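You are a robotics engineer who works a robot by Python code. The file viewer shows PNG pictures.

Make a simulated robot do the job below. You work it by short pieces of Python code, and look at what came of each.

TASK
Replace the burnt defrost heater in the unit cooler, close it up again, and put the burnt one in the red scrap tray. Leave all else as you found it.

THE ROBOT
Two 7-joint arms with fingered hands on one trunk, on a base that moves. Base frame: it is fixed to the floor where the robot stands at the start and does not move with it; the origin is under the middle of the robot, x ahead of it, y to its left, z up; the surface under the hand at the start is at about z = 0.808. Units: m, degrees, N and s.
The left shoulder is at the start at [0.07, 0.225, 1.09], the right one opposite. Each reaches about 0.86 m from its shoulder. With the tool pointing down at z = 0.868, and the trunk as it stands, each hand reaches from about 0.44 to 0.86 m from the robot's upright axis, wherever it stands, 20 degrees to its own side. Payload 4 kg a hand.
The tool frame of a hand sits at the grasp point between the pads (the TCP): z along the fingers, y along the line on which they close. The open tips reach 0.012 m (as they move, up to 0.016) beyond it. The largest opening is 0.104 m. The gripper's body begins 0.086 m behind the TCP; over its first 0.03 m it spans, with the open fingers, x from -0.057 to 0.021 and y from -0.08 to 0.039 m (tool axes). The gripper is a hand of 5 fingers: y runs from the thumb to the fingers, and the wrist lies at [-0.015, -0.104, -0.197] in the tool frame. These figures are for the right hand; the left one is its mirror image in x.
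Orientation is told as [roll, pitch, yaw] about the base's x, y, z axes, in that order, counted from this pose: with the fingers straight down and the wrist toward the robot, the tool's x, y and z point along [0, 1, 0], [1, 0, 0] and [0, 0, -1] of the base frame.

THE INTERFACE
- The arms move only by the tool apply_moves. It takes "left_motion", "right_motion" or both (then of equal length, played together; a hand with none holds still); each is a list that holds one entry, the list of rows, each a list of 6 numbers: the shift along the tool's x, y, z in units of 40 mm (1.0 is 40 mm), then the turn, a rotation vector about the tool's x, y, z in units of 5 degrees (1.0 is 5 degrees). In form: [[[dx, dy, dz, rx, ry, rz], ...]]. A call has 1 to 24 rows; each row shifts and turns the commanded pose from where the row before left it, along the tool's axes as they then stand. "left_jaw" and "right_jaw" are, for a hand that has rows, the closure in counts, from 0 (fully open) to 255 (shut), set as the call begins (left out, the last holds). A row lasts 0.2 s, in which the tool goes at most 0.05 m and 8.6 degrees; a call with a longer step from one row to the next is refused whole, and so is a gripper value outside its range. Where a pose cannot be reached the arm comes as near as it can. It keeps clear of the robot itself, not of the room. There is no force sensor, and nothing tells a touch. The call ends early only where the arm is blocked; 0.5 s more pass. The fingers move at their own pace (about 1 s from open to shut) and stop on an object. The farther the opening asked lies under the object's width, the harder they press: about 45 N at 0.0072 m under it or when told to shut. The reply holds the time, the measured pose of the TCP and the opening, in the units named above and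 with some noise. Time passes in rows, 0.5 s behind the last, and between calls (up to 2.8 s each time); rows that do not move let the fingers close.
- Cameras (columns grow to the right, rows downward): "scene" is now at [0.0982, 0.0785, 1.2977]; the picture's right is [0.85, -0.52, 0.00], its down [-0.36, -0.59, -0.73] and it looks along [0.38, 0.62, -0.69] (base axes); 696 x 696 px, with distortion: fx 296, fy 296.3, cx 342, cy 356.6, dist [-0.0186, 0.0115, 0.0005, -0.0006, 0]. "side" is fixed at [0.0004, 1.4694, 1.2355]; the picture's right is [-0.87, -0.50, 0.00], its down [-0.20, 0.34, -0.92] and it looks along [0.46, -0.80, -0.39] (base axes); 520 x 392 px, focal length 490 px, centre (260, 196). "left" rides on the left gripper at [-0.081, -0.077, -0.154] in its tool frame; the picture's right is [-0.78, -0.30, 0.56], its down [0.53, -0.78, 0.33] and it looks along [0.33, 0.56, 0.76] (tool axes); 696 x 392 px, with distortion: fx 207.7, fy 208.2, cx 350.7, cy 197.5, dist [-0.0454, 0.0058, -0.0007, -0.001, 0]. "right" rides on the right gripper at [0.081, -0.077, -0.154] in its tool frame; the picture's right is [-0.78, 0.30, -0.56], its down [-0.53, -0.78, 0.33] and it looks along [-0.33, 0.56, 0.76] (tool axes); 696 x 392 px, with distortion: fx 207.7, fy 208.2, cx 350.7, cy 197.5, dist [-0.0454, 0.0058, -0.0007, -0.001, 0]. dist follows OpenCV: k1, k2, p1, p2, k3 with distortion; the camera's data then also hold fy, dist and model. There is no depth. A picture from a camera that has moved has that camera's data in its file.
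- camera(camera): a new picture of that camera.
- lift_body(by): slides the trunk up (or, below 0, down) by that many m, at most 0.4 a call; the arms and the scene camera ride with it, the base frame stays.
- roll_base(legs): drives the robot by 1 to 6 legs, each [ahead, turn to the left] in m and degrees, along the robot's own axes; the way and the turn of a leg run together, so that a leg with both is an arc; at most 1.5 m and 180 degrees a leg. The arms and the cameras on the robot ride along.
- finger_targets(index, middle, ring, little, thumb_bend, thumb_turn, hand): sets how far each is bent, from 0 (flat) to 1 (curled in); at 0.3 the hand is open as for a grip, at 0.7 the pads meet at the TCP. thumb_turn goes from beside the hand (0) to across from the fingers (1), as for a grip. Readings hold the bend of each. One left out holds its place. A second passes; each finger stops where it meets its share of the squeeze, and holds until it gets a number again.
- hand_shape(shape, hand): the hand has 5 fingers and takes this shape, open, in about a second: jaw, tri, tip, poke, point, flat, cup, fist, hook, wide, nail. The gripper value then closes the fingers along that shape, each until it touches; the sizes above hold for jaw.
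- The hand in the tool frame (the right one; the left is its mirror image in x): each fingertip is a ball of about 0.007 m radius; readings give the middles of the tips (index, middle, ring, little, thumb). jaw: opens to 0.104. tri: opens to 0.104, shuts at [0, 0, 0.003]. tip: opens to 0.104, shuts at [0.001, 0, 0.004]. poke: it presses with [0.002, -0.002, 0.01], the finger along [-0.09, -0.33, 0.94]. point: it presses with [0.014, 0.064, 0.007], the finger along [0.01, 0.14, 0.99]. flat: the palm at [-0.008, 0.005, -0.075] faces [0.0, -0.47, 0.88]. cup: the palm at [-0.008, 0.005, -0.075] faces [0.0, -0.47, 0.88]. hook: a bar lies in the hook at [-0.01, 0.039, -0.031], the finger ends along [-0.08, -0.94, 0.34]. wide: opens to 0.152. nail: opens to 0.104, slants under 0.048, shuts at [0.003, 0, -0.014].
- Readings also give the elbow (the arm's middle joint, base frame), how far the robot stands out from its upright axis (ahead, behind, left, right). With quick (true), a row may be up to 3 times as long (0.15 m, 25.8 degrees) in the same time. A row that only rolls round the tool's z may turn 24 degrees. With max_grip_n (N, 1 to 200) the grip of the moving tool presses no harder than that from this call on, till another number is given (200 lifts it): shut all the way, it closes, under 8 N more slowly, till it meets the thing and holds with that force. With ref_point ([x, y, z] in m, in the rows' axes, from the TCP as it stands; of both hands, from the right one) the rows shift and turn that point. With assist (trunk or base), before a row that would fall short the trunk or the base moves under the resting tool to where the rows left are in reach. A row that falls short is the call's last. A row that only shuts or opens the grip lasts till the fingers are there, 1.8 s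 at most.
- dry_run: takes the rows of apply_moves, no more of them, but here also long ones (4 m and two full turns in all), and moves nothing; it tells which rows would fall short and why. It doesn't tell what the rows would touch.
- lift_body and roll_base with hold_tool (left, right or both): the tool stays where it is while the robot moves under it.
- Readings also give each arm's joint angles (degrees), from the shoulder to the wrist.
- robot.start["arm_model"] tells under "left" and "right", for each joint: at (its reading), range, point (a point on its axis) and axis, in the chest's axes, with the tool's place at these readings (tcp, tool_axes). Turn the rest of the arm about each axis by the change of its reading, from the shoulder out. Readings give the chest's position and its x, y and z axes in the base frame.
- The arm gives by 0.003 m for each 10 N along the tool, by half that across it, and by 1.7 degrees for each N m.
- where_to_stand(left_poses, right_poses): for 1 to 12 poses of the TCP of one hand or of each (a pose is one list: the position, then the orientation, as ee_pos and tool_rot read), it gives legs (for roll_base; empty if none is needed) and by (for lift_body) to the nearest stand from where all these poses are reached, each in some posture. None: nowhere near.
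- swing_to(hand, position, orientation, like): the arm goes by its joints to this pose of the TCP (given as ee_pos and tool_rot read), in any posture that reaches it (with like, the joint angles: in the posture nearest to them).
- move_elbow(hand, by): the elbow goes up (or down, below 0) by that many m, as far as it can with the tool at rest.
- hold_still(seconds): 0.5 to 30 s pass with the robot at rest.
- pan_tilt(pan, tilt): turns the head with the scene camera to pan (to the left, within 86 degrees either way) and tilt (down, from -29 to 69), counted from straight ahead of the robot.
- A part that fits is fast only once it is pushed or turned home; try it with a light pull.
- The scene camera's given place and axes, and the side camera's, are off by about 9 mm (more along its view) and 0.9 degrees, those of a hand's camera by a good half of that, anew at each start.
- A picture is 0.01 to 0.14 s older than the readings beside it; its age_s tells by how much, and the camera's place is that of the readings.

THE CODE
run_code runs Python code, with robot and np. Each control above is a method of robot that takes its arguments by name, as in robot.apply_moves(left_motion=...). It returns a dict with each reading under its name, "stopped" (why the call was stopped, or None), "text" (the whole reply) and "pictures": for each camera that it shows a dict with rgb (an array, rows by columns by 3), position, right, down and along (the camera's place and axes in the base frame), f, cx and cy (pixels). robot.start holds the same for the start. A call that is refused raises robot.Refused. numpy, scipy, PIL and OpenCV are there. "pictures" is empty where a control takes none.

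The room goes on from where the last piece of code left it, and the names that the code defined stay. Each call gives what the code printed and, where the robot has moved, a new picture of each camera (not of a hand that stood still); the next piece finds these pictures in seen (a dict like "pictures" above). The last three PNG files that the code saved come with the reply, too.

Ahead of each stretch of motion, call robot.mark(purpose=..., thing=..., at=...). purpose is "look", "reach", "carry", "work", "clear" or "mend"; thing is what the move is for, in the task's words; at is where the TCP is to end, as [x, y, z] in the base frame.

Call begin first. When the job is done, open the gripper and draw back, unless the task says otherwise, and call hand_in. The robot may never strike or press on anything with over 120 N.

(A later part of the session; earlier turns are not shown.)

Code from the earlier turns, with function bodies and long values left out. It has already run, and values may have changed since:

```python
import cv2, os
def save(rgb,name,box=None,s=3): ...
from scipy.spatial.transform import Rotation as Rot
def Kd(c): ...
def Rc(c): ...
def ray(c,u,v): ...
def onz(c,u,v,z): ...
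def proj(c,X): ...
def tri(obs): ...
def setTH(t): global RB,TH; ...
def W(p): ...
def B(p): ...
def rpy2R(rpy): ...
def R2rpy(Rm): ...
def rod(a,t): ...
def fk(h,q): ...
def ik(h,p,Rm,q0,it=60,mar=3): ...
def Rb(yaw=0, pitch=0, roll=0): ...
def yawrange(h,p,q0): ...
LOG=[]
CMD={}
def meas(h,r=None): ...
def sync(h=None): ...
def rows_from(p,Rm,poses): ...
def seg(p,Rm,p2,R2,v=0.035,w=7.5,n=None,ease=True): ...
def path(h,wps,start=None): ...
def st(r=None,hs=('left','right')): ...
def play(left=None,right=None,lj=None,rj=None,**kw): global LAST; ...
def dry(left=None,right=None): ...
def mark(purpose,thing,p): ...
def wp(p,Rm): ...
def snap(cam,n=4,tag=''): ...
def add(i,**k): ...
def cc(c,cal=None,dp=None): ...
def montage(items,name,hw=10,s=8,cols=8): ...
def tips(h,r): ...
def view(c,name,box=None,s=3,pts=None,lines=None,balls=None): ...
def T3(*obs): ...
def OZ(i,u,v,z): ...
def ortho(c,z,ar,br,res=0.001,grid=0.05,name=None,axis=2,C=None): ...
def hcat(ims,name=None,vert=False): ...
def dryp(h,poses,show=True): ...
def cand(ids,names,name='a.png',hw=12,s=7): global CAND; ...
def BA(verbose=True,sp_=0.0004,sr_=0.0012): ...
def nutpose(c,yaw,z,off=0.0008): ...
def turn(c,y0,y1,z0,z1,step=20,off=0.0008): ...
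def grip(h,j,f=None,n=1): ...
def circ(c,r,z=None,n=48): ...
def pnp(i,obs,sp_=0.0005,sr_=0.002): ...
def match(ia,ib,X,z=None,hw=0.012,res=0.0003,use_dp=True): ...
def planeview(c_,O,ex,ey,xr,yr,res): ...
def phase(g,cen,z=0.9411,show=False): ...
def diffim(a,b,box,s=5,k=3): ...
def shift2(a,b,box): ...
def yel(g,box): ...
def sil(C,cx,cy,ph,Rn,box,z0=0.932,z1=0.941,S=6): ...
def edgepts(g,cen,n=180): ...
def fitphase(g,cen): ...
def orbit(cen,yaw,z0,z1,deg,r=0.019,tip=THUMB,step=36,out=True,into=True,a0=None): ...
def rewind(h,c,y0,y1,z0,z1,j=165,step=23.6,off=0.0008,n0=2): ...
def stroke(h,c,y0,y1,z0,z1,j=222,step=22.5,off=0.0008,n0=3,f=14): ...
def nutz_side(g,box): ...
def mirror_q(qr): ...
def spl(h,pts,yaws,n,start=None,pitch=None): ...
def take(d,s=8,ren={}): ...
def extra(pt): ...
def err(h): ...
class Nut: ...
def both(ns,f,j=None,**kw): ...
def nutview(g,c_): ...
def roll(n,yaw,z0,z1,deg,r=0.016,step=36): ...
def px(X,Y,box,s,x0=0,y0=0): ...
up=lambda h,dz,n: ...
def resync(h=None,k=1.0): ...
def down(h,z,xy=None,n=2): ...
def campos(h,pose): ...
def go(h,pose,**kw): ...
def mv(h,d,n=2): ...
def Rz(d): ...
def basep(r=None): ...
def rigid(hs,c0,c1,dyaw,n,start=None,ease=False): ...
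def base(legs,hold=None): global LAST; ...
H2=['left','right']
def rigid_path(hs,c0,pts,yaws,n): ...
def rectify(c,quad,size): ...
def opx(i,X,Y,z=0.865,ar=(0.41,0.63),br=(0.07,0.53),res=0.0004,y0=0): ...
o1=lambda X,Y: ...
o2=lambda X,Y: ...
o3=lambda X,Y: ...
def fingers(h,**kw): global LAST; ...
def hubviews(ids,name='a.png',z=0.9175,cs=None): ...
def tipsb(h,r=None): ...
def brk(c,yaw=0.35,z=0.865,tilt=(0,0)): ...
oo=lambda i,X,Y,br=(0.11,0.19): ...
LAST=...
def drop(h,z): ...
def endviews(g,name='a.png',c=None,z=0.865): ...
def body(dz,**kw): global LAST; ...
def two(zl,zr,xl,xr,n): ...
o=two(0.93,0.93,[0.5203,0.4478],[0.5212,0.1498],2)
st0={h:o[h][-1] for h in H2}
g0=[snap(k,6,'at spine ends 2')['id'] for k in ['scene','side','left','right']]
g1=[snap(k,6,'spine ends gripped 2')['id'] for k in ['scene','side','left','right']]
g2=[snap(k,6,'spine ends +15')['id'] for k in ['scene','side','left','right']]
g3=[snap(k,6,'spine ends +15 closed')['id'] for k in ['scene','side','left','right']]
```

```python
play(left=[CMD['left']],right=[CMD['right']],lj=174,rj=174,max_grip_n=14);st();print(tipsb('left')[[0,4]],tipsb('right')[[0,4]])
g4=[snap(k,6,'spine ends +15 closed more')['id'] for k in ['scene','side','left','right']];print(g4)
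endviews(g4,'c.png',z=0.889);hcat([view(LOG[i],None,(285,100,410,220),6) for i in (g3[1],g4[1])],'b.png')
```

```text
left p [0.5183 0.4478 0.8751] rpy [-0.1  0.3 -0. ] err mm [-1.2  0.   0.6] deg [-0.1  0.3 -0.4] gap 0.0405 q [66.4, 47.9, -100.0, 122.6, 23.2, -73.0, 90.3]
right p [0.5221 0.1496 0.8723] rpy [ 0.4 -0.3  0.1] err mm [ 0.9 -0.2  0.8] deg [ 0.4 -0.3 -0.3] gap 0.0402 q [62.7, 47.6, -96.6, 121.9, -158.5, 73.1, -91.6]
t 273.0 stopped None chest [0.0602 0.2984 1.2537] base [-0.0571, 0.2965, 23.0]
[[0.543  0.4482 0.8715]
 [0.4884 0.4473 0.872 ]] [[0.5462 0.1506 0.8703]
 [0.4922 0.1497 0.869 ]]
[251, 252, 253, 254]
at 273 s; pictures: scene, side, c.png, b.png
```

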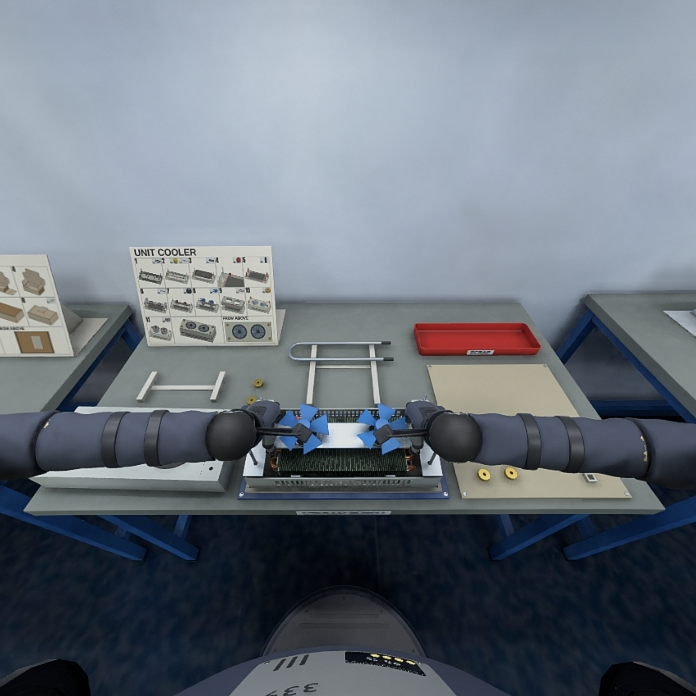

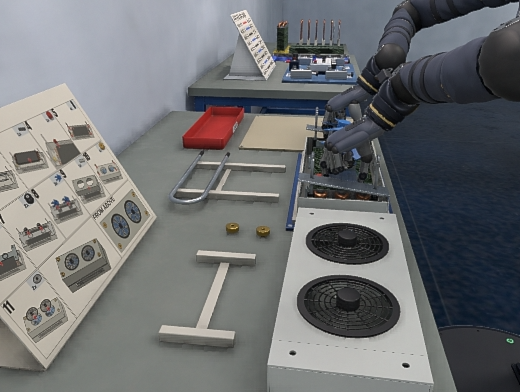

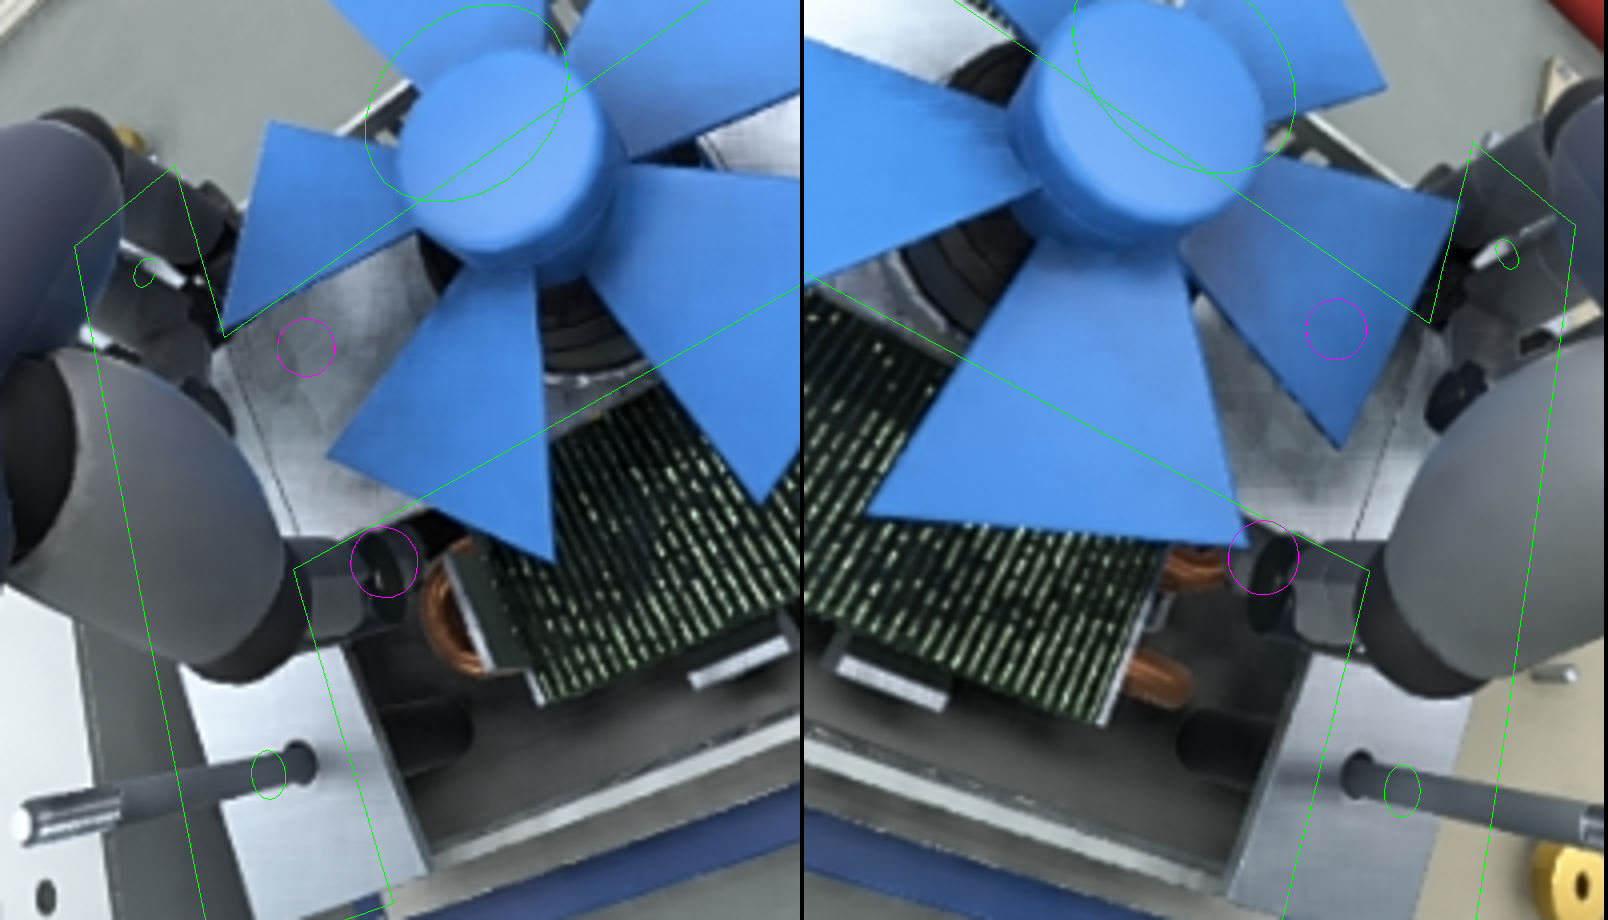

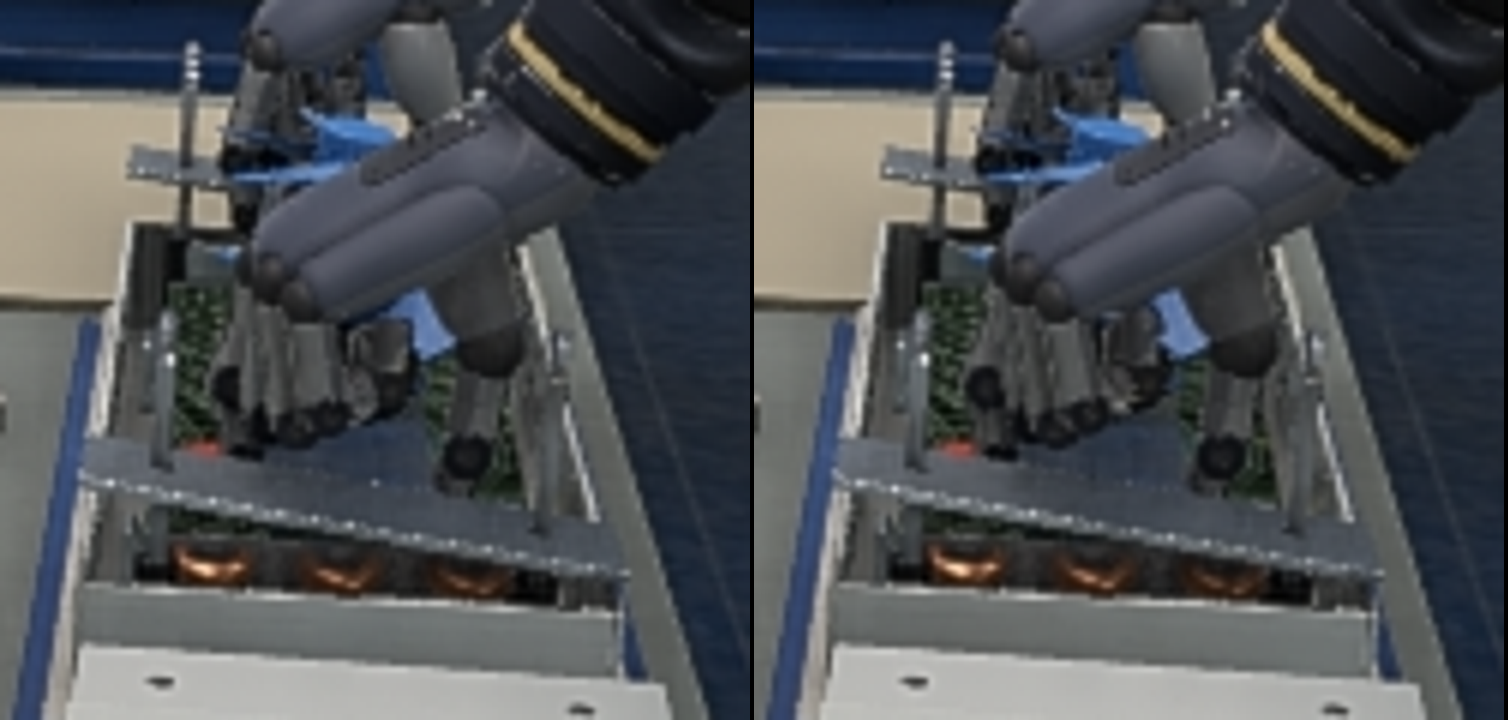

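```python
def rot_both(pivot,rv,n,d=(0,0,0),hs=H2):
    o={}
    for h in hs:
        p,Rm=CMD[h];o[h]=[]
        for s in np.arange(1,n+1)/n:
            Q=Rot.from_rotvec(np.array(rv)*s,degrees=True).as_matrix();o[h].append((np.array(pivot)+Q@(p-np.array(pivot))+np.array(d)*s,Q@Rm))
    return o
o=rot_both([0.5195,0.2985,0.8835],[0,7.5,0],5)
r=dry(**o)
if 'every row' in r['text']:
    play(**o);st();print(tipsb('left')[[0,4]],tipsb('right')[[0,4]])
    g5=[snap(k,6,'levelled')['id'] for k in ['scene','side','left','right']];print(g5)
    endviews(g5,'c.png',z=0.885);hcat([view(LOG[i],None,(285,100,410,220),6) for i in (g4[1],g5[1])],'b.png')
```

```text
every row is in reach
left fingertips at the last pose, as now bent (base frame): [[0.327, 0.623, 0.869], [0.306, 0.624, 0.934], [0.299, 0.638, 0.941], [0.294, 0.649, 0.946], [0.277, 0.602, 0.877]]
right fingertips at the last pose, as now bent (base frame): [[0.441, 0.349, 0.866], [0.429, 0.334, 0.93], [0.434, 0.319, 0.937], [0.438, 0.308, 0.942], [0.393, 0.329, 0.873]]
left p [0.5193 0.4489 0.8745] rpy [0.  8.  0.1] err mm [ 1.   1.1 -0.1] deg [-0.1  0.5 -0.3] gap 0.0409 q [68.6, 46.9, -98.4, 119.1, 35.1, -72.0, 84.7]
right p [0.5205 0.1511 0.8706] rpy [0.2 7.3 0. ] err mm [ 0.9  1.3 -0.8] deg [ 0.1 -0.2 -0.4] gap 0.0395 q [65.3, 46.5, -95.3, 118.6, -146.7, 72.6, -96.7]
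t 274.3 stopped None chest [0.0607 0.2984 1.2537] base [-0.0571, 0.2965, 23.0]
[[0.5433 0.4494 0.8676]
 [0.4897 0.4485 0.8754]] [[0.5431 0.1519 0.8651]
 [0.4905 0.1512 0.8713]]
[255, 256, 257, 258]
at 274 s; pictures: scene, right, left, side, c.png, b.png
```

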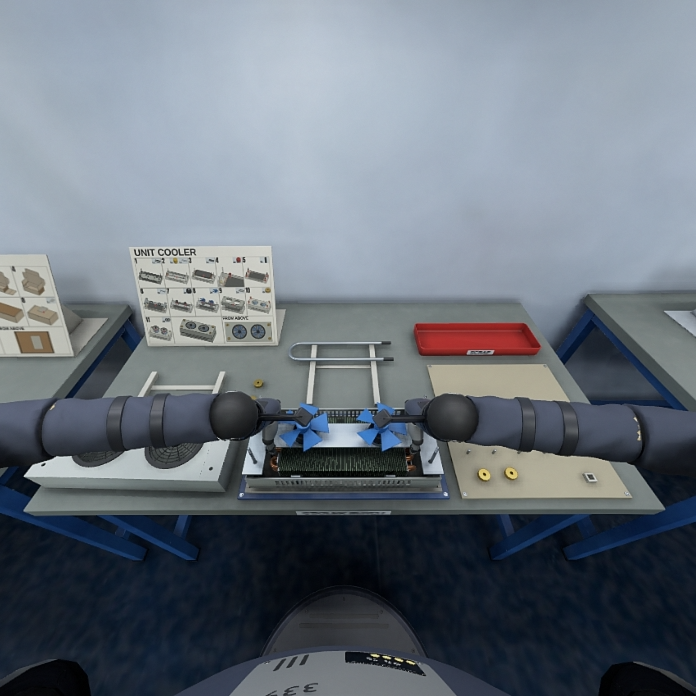

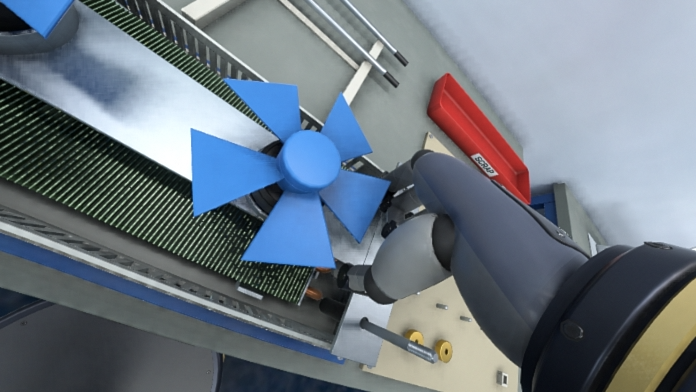

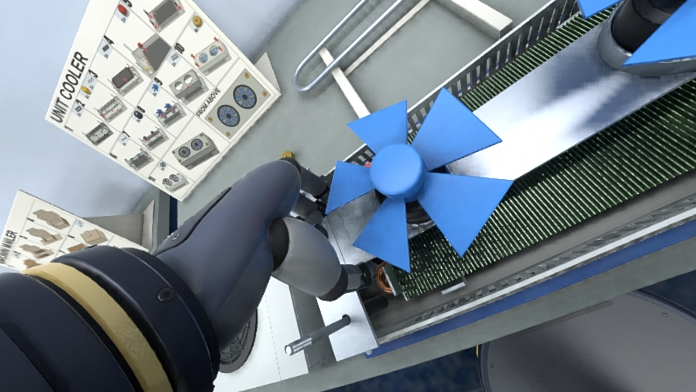

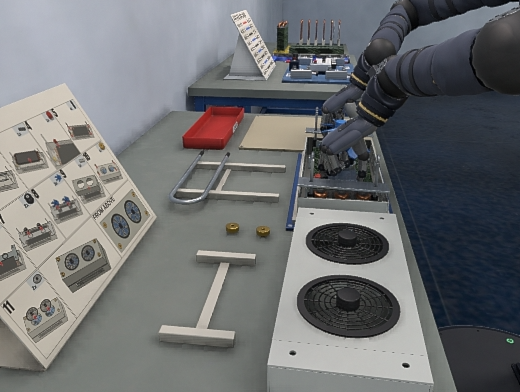

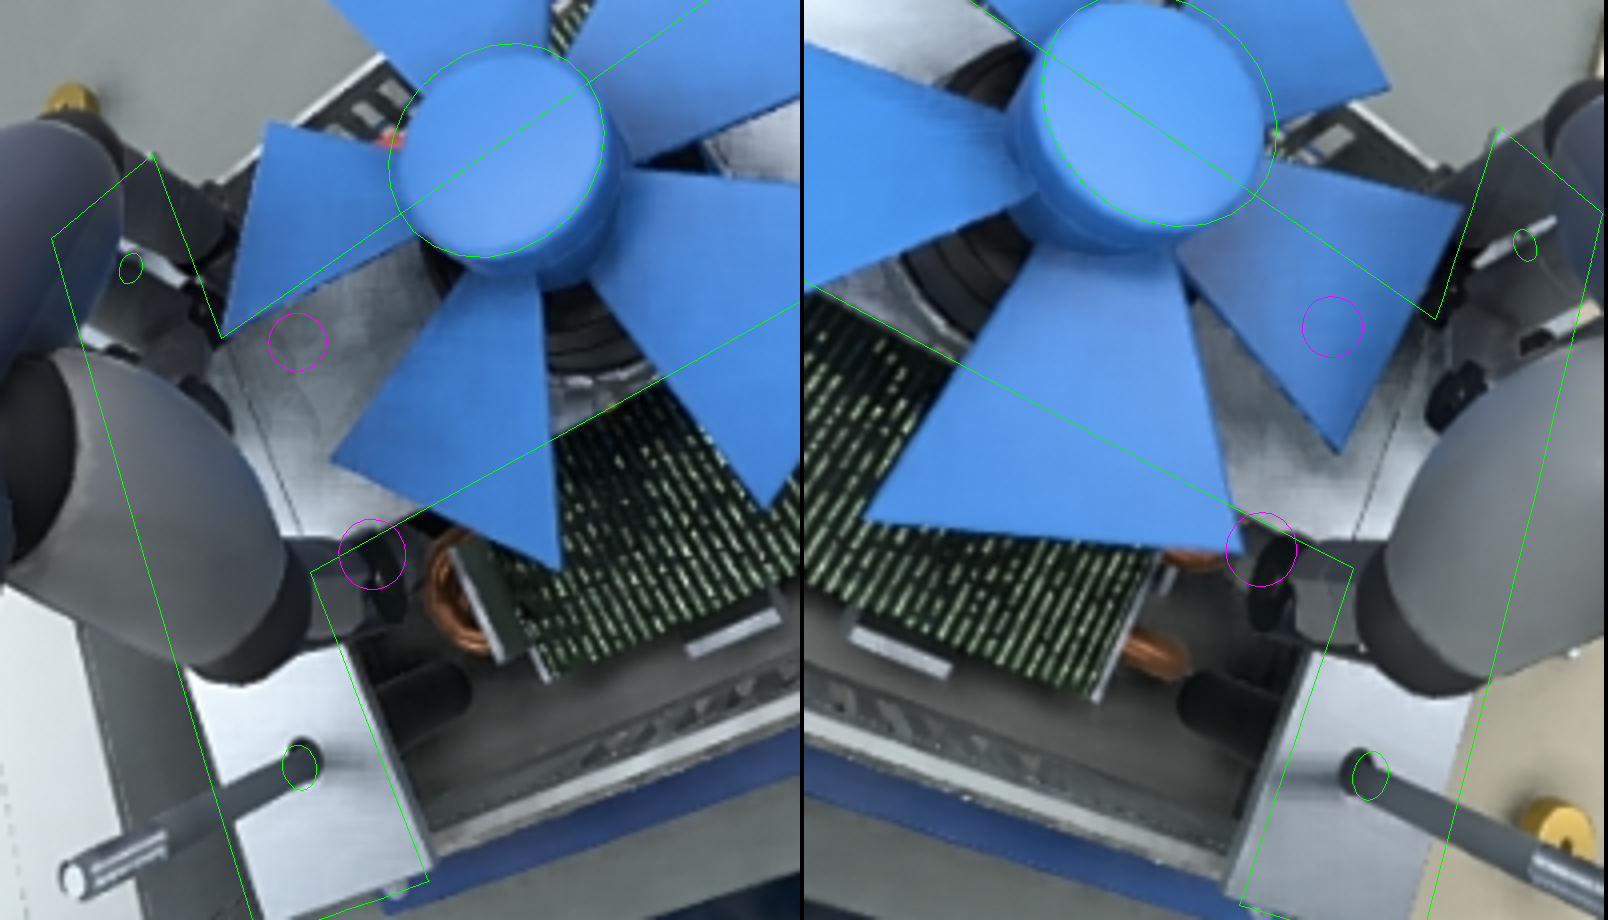

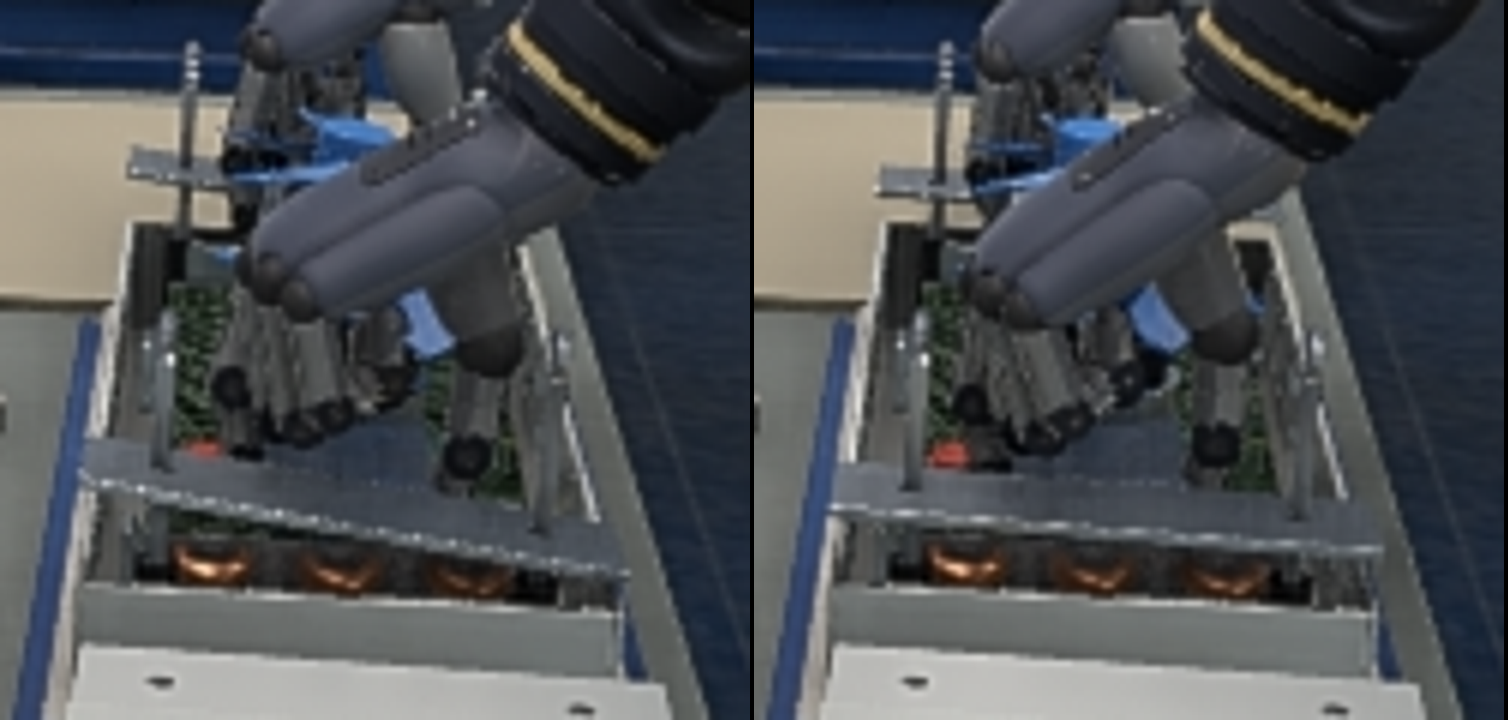

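```python
LAST=robot.hold_still(seconds=1.5);st();print(tipsb('left')[[0,4]],tipsb('right')[[0,4]])
g6=[snap(k,6,'levelled+1.5s')['id'] for k in ['scene','side','left','right']];print(g6)
def trk(ia,ib,pts,w=7):
    a=cv2.cvtColor(LOG[ia]['rgb'],cv2.COLOR_RGB2GRAY);b=cv2.cvtColor(LOG[ib]['rgb'],cv2.COLOR_RGB2GRAY)
    A_=LOG[ia]['rgb'].astype(int);B_=LOG[ib]['rgb'].astype(int)
    a=np.clip(A_[...,2]-A_[...,0],0,255).astype('u1');b=np.clip(B_[...,2]-B_[...,0],0,255).astype('u1')
    p=np.array(pts,'f4').reshape(-1,1,2);q,s,e=cv2.calcOpticalFlowPyrLK(a,b,p,None,winSize=(2*w+1,2*w+1),maxLevel=1)
    return (q-p).reshape(-1,2).round(2).tolist()
PL=[(409,272),(353,245),(461,257),(514,181),(444,88),(337,161)];PR=[(335,268),(242,260),(194,216),(191,128),(359,243),(390,182)]
print(trk(g5[2],g6[2],PL),trk(g5[3],g6[3],PR));print(trk(g4[2],g5[2],PL),trk(g4[3],g5[3],PR))
hcat([view(LOG[i],None,(285,100,410,220),6) for i in (g5[1],g6[1])],'b.png')
```

```text
left p [0.5193 0.4489 0.8746] rpy [0.  7.9 0.1] err mm [1.  1.1 0. ] deg [-0.1  0.4 -0.3] gap 0.0409 q [68.6, 46.9, -98.4, 119.1, 35.1, -72.0, 84.7]
right p [0.5204 0.151  0.8705] rpy [0.2 7.3 0.1] err mm [ 0.8  1.2 -0.9] deg [ 0.1 -0.2 -0.3] gap 0.0395 q [65.3, 46.5, -95.3, 118.6, -146.7, 72.6, -96.8]
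t 275.8 stopped None chest [0.0607 0.2984 1.2537] base [-0.0571, 0.2965, 23.0]
[[0.5433 0.4494 0.8677]
 [0.4897 0.4485 0.8755]] [[0.543  0.1519 0.865 ]
 [0.4903 0.1511 0.8712]]
[259, 260, 261, 262]
[[-0.009999999776482582, 0.10999999940395355], [-0.14000000059604645, -0.05000000074505806], [-0.07999999821186066, -0.009999999776482582], [0.0, -0.09000000357627869], [-0.11999999731779099, -0.07000000029802322], [-0.09000000357627869, -0.029999999329447746]] [[0.18000000715255737, -0.07000000029802322], [-0.009999999776482582, -0.23000000417232513], [0.17000000178813934, -0.2199999988079071], [0.28999999165534973, -0.25], [0.05000000074505806, -0.03999999910593033], [0.18000000715255737, -0.18000000715255737]]
[[1.5399999618530273, 1.6399999856948853], [1.0800000429153442, 0.9900000095367432], [1.2100000381469727, 1.2200000286102295], [1.940000057220459, 2.0999999046325684], [1.0299999713897705, -0.41999998688697815], [0.009999999776482582, 0.27000001072883606]] [[-1.1100000143051147, 1.309999942779541], [-0.6499999761581421, 1.4600000381469727], [-1.159999966621399, 2.5199999809265137], [-1.159999966621399, 1.0199999809265137], [-0.3799999952316284, 1.5], [0.699999988079071, 0.6700000166893005]]
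at 276 s; pictures: scene, side, b.png
```

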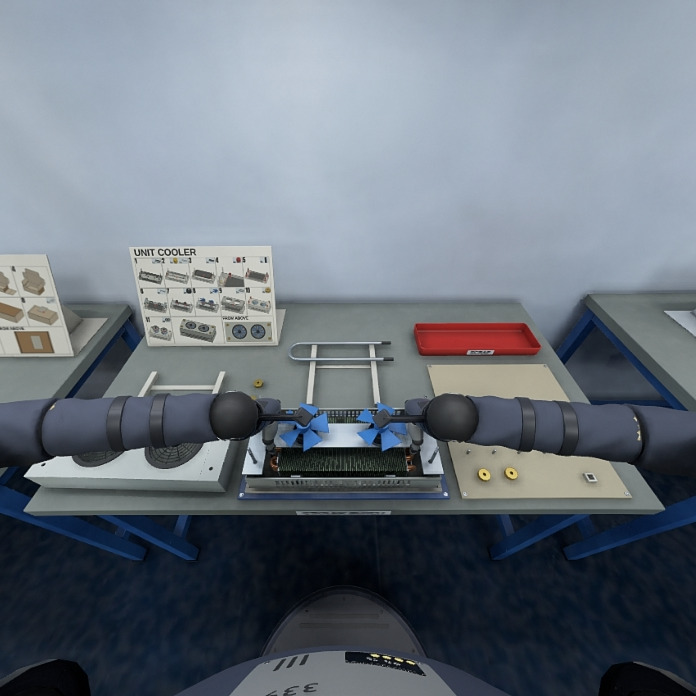

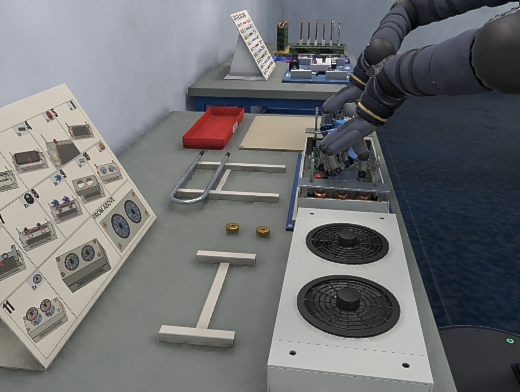

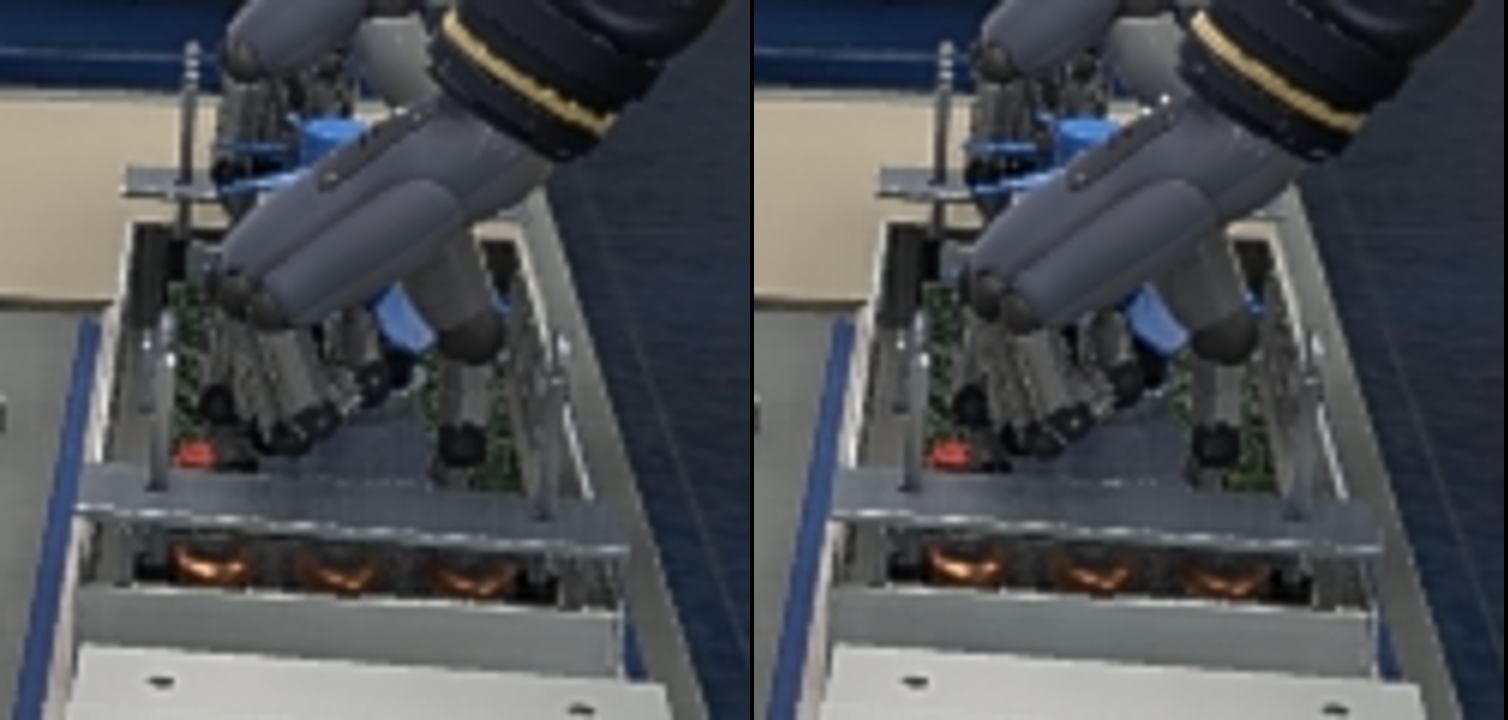

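```python
hcat([view(LOG[g6[2]],None,(320,298,370,343),14),view(LOG[g6[3]],None,(343,300,393,345),14)],'a.png')
hcat([ortho(LOG[g6[2]],0.8815,(0.445,0.475),(0.462,0.492),0.00005,0.005),ortho(LOG[g6[3]],0.8805,(0.445,0.475),(0.105,0.135),0.00005,0.005)],'b.png')
```

```text
at 276 s; pictures: a.png, b.png
```

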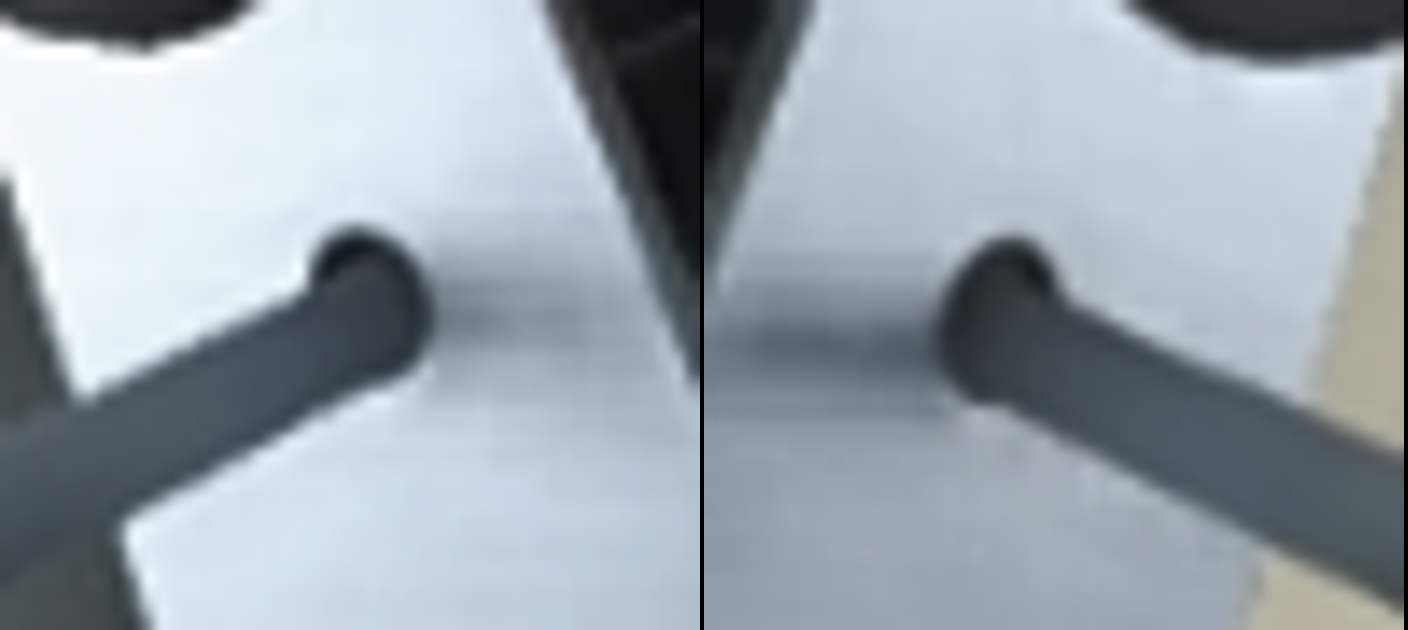

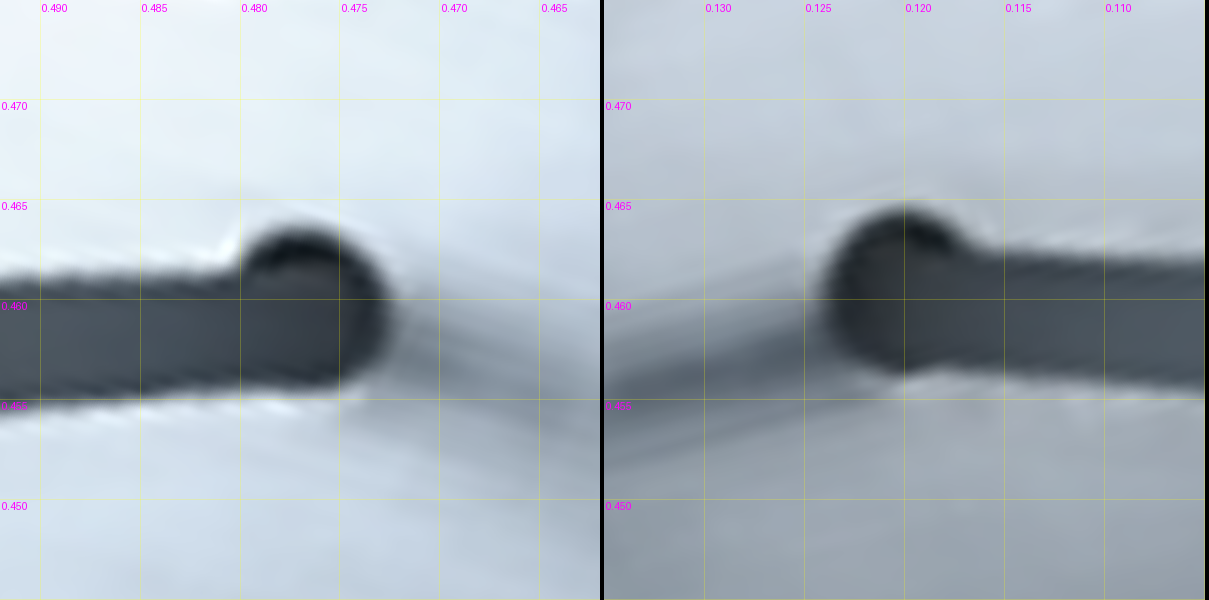

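```python
o=rot_both([0.5195,0.2985,0.882],[0,1.5,0],2,d=[-0.001,0,0])
o['left']=[(p+[-0.0005*(i+1)/2,0,0],R_) for i,(p,R_) in enumerate(o['left'])]
play(**o)
g7=[snap(k,4,'trim')['id'] for k in ['scene','side','left','right']]
def holes(g,z,name='b.png'): return hcat([ortho(LOG[g[2]],z,(0.445,0.475),(0.462,0.492),0.00008,0.005),ortho(LOG[g[3]],z,(0.445,0.475),(0.105,0.135),0.00008,0.005)],name)
h1=holes(g7,0.883,None)
rt=lambda x:np.round(x,1).tolist()
print(rt(trk(g6[2],g7[2],PL)),rt(trk(g6[3],g7[3],PR)))
body(0.03);st();print(tipsb('left')[[0,4]],tipsb('right')[[0,4]])
g8=[snap(k,4,'+48')['id'] for k in ['scene','side','left','right']];print(g8)
print(rt(trk(g7[2],g8[2],PL)),rt(trk(g7[3],g8[3],PR)))
hcat([h1,holes(g8,0.913,None)],'a.png',vert=True);hcat([view(LOG[i],None,(285,80,410,220),6) for i in (g7[1],g8[1])],'b.png')
```

```text
[[-0.2, -1.8], [-0.2, -1.0], [-0.3, -1.6], [-0.8, -1.7], [-0.6, -0.7], [-0.2, -0.7]] [[0.7, 0.8], [0.6, 0.9], [0.4, 0.9], [-0.2, 0.2], [0.5, -0.0], [0.5, 0.2]]
left p [0.5179 0.4477 0.9052] rpy [-0.   9.3  0.1] err mm [ 1.2 -0.1  0.6] deg [-0.1  0.3 -0.3] gap 0.0405 q [69.3, 46.7, -98.7, 118.8, 37.0, -71.9, 84.2]
right p [0.5199 0.1508 0.9014] rpy [0.2 8.8 0.1] err mm [1.5 1.  0. ] deg [ 0.1 -0.2 -0.3] gap 0.0398 q [66.0, 46.3, -95.3, 118.1, -144.3, 72.7, -97.6]
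t 278.2 stopped None chest [0.0616 0.2983 1.2835] base [-0.0572, 0.2965, 23.0]
[[0.5428 0.4472 0.8975]
 [0.4884 0.4469 0.9073]] [[0.5423 0.1517 0.8953]
 [0.4912 0.1503 0.9033]]
[267, 268, 269, 270]
[[-1.8, -0.2], [-0.7, -0.2], [-1.6, -0.3], [-1.9, -0.6], [-1.5, -0.3], [-0.6, 0.0]] [[0.4, -0.9], [0.4, -1.0], [0.4, -1.1], [0.6, -0.2], [0.3, -0.9], [0.3, -0.8]]
at 278 s; pictures: scene, right, left, side, a.png, b.png
```

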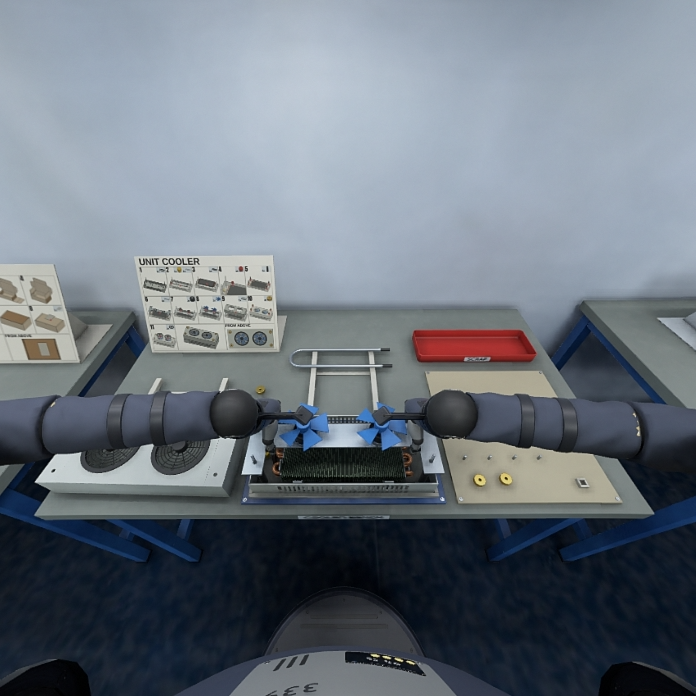

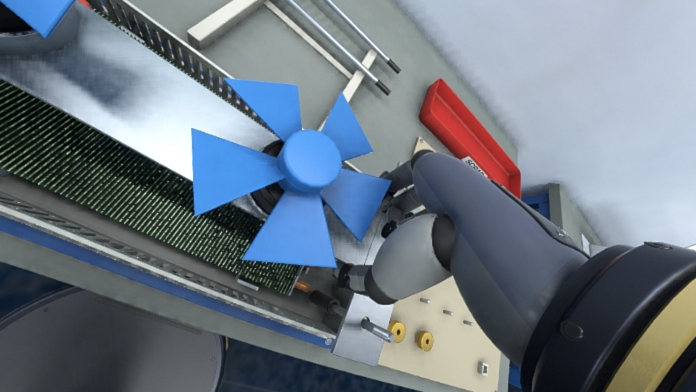

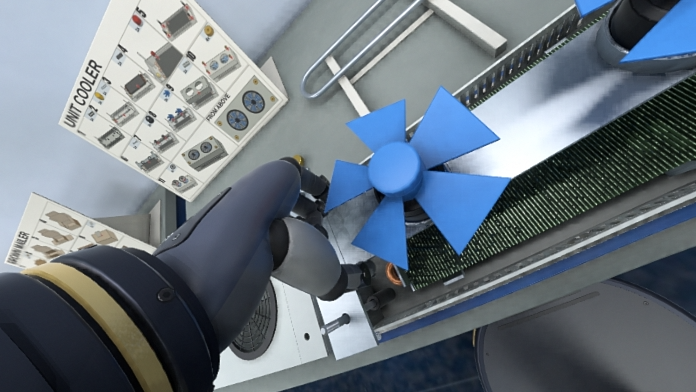

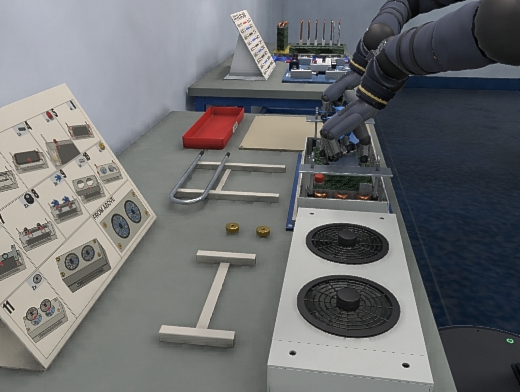

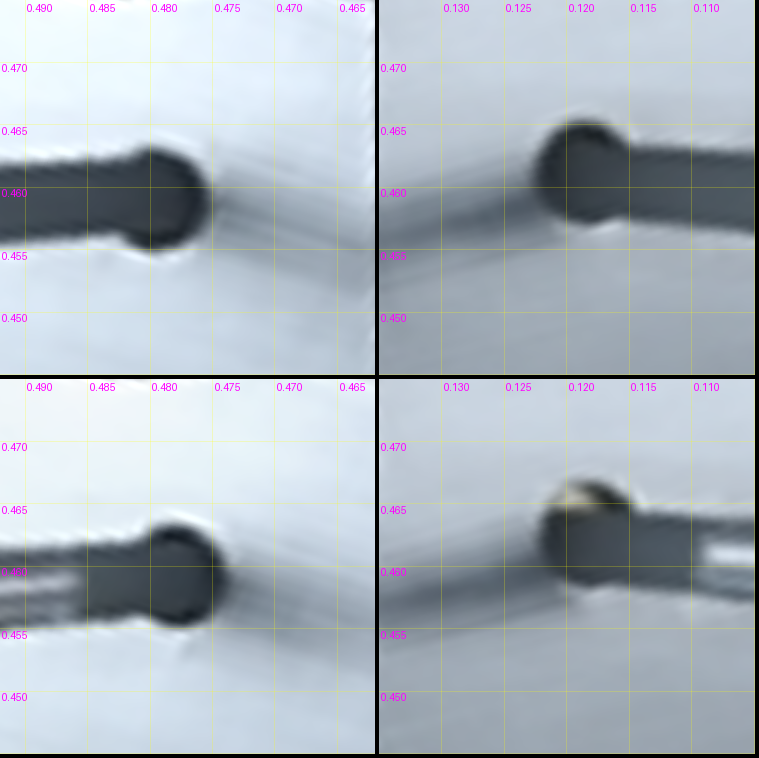

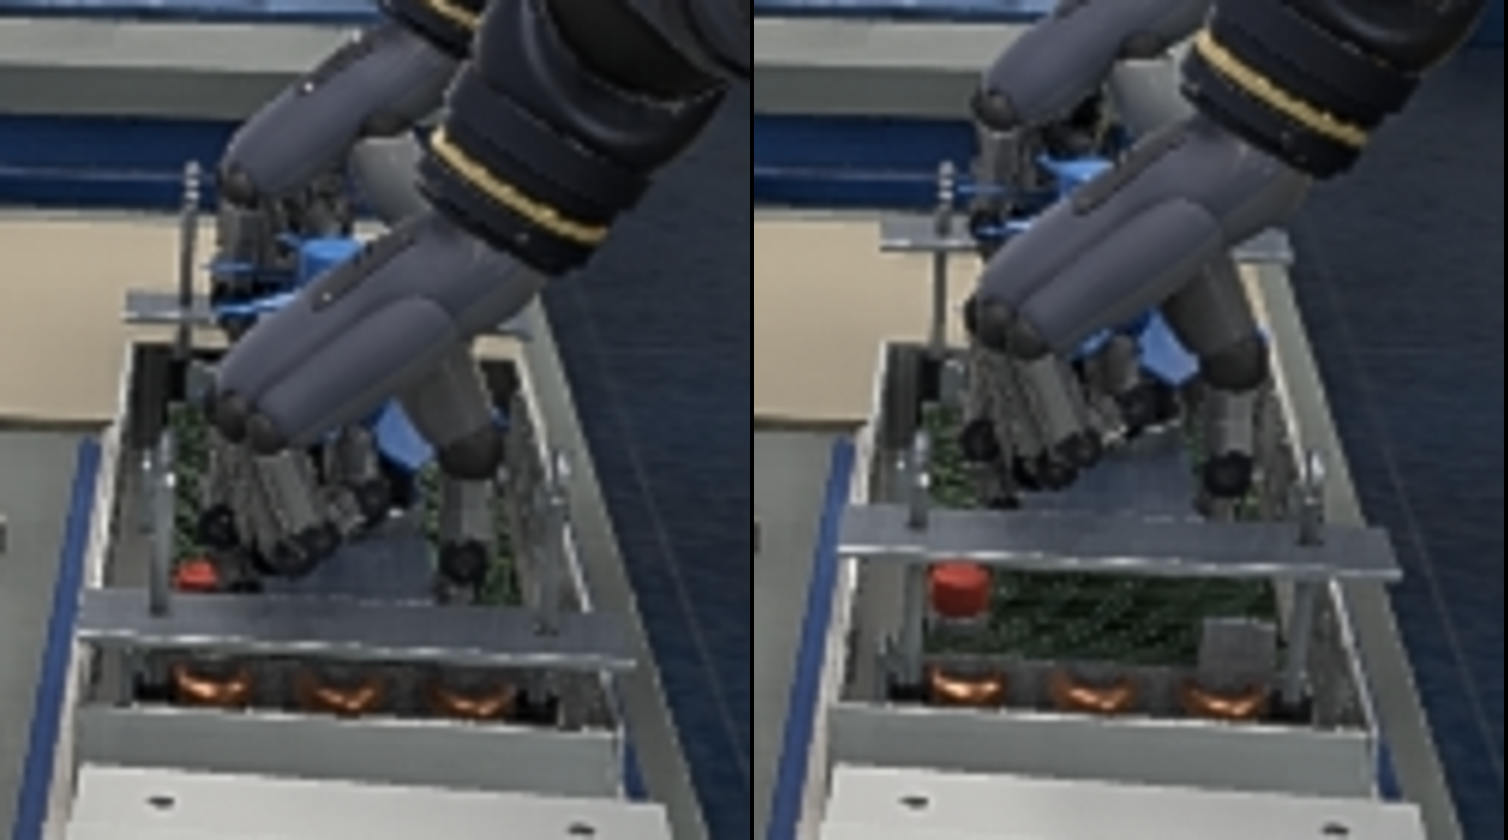

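```python
play(left=mv('left',[-0.0004,0,0],1),right=mv('right',[-0.0011,0,0],1))
body(0.022);st();print(tipsb('left')[[0,4]],tipsb('right')[[0,4]])
g9=[snap(k,4,'+70')['id'] for k in ['scene','side','left','right']];print(g9)
def rt(x): return np.round(np.array(x,float),1).tolist()
print(rt(trk(g8[2],g9[2],PL)),rt(trk(g8[3],g9[3],PR)))
holes(g9,0.934,'a.png');hcat([view(LOG[i],None,(285,80,410,220),6) for i in (g8[1],g9[1])],'b.png')
```

```text
left p [0.5172 0.4481 0.9263] rpy [0.2 9.4 0.1] err mm [ 0.9  0.3 -0.3] deg [ 0.1  0.4 -0.3] gap 0.0405 q [69.4, 46.7, -98.8, 119.0, 37.0, -72.0, 84.3]
right p [0.5182 0.15   0.9255] rpy [0.2 8.8 0.1] err mm [1.  0.2 2.1] deg [ 0.1 -0.2 -0.3] gap 0.0399 q [65.9, 46.4, -95.1, 118.7, -144.4, 73.1, -97.4]
t 280.1 stopped None chest [0.0612 0.2982 1.3046] base [-0.0571, 0.2965, 23.0]
[[0.5429 0.4485 0.9191]
 [0.4879 0.448  0.9289]] [[0.5413 0.1502 0.9193]
 [0.4894 0.1487 0.9277]]
[271, 272, 273, 274]
[[-1.2, 0.0], [-0.8, 0.1], [-0.8, 0.3], [-0.6, 0.7], [-0.2, 0.1], [-0.2, 0.0]] [[0.5, -2.0], [0.9, -2.4], [1.1, -3.0], [1.5, -2.0], [0.6, -1.5], [0.5, -1.2]]
at 280 s; pictures: scene, right, left, side, a.png, b.png
```

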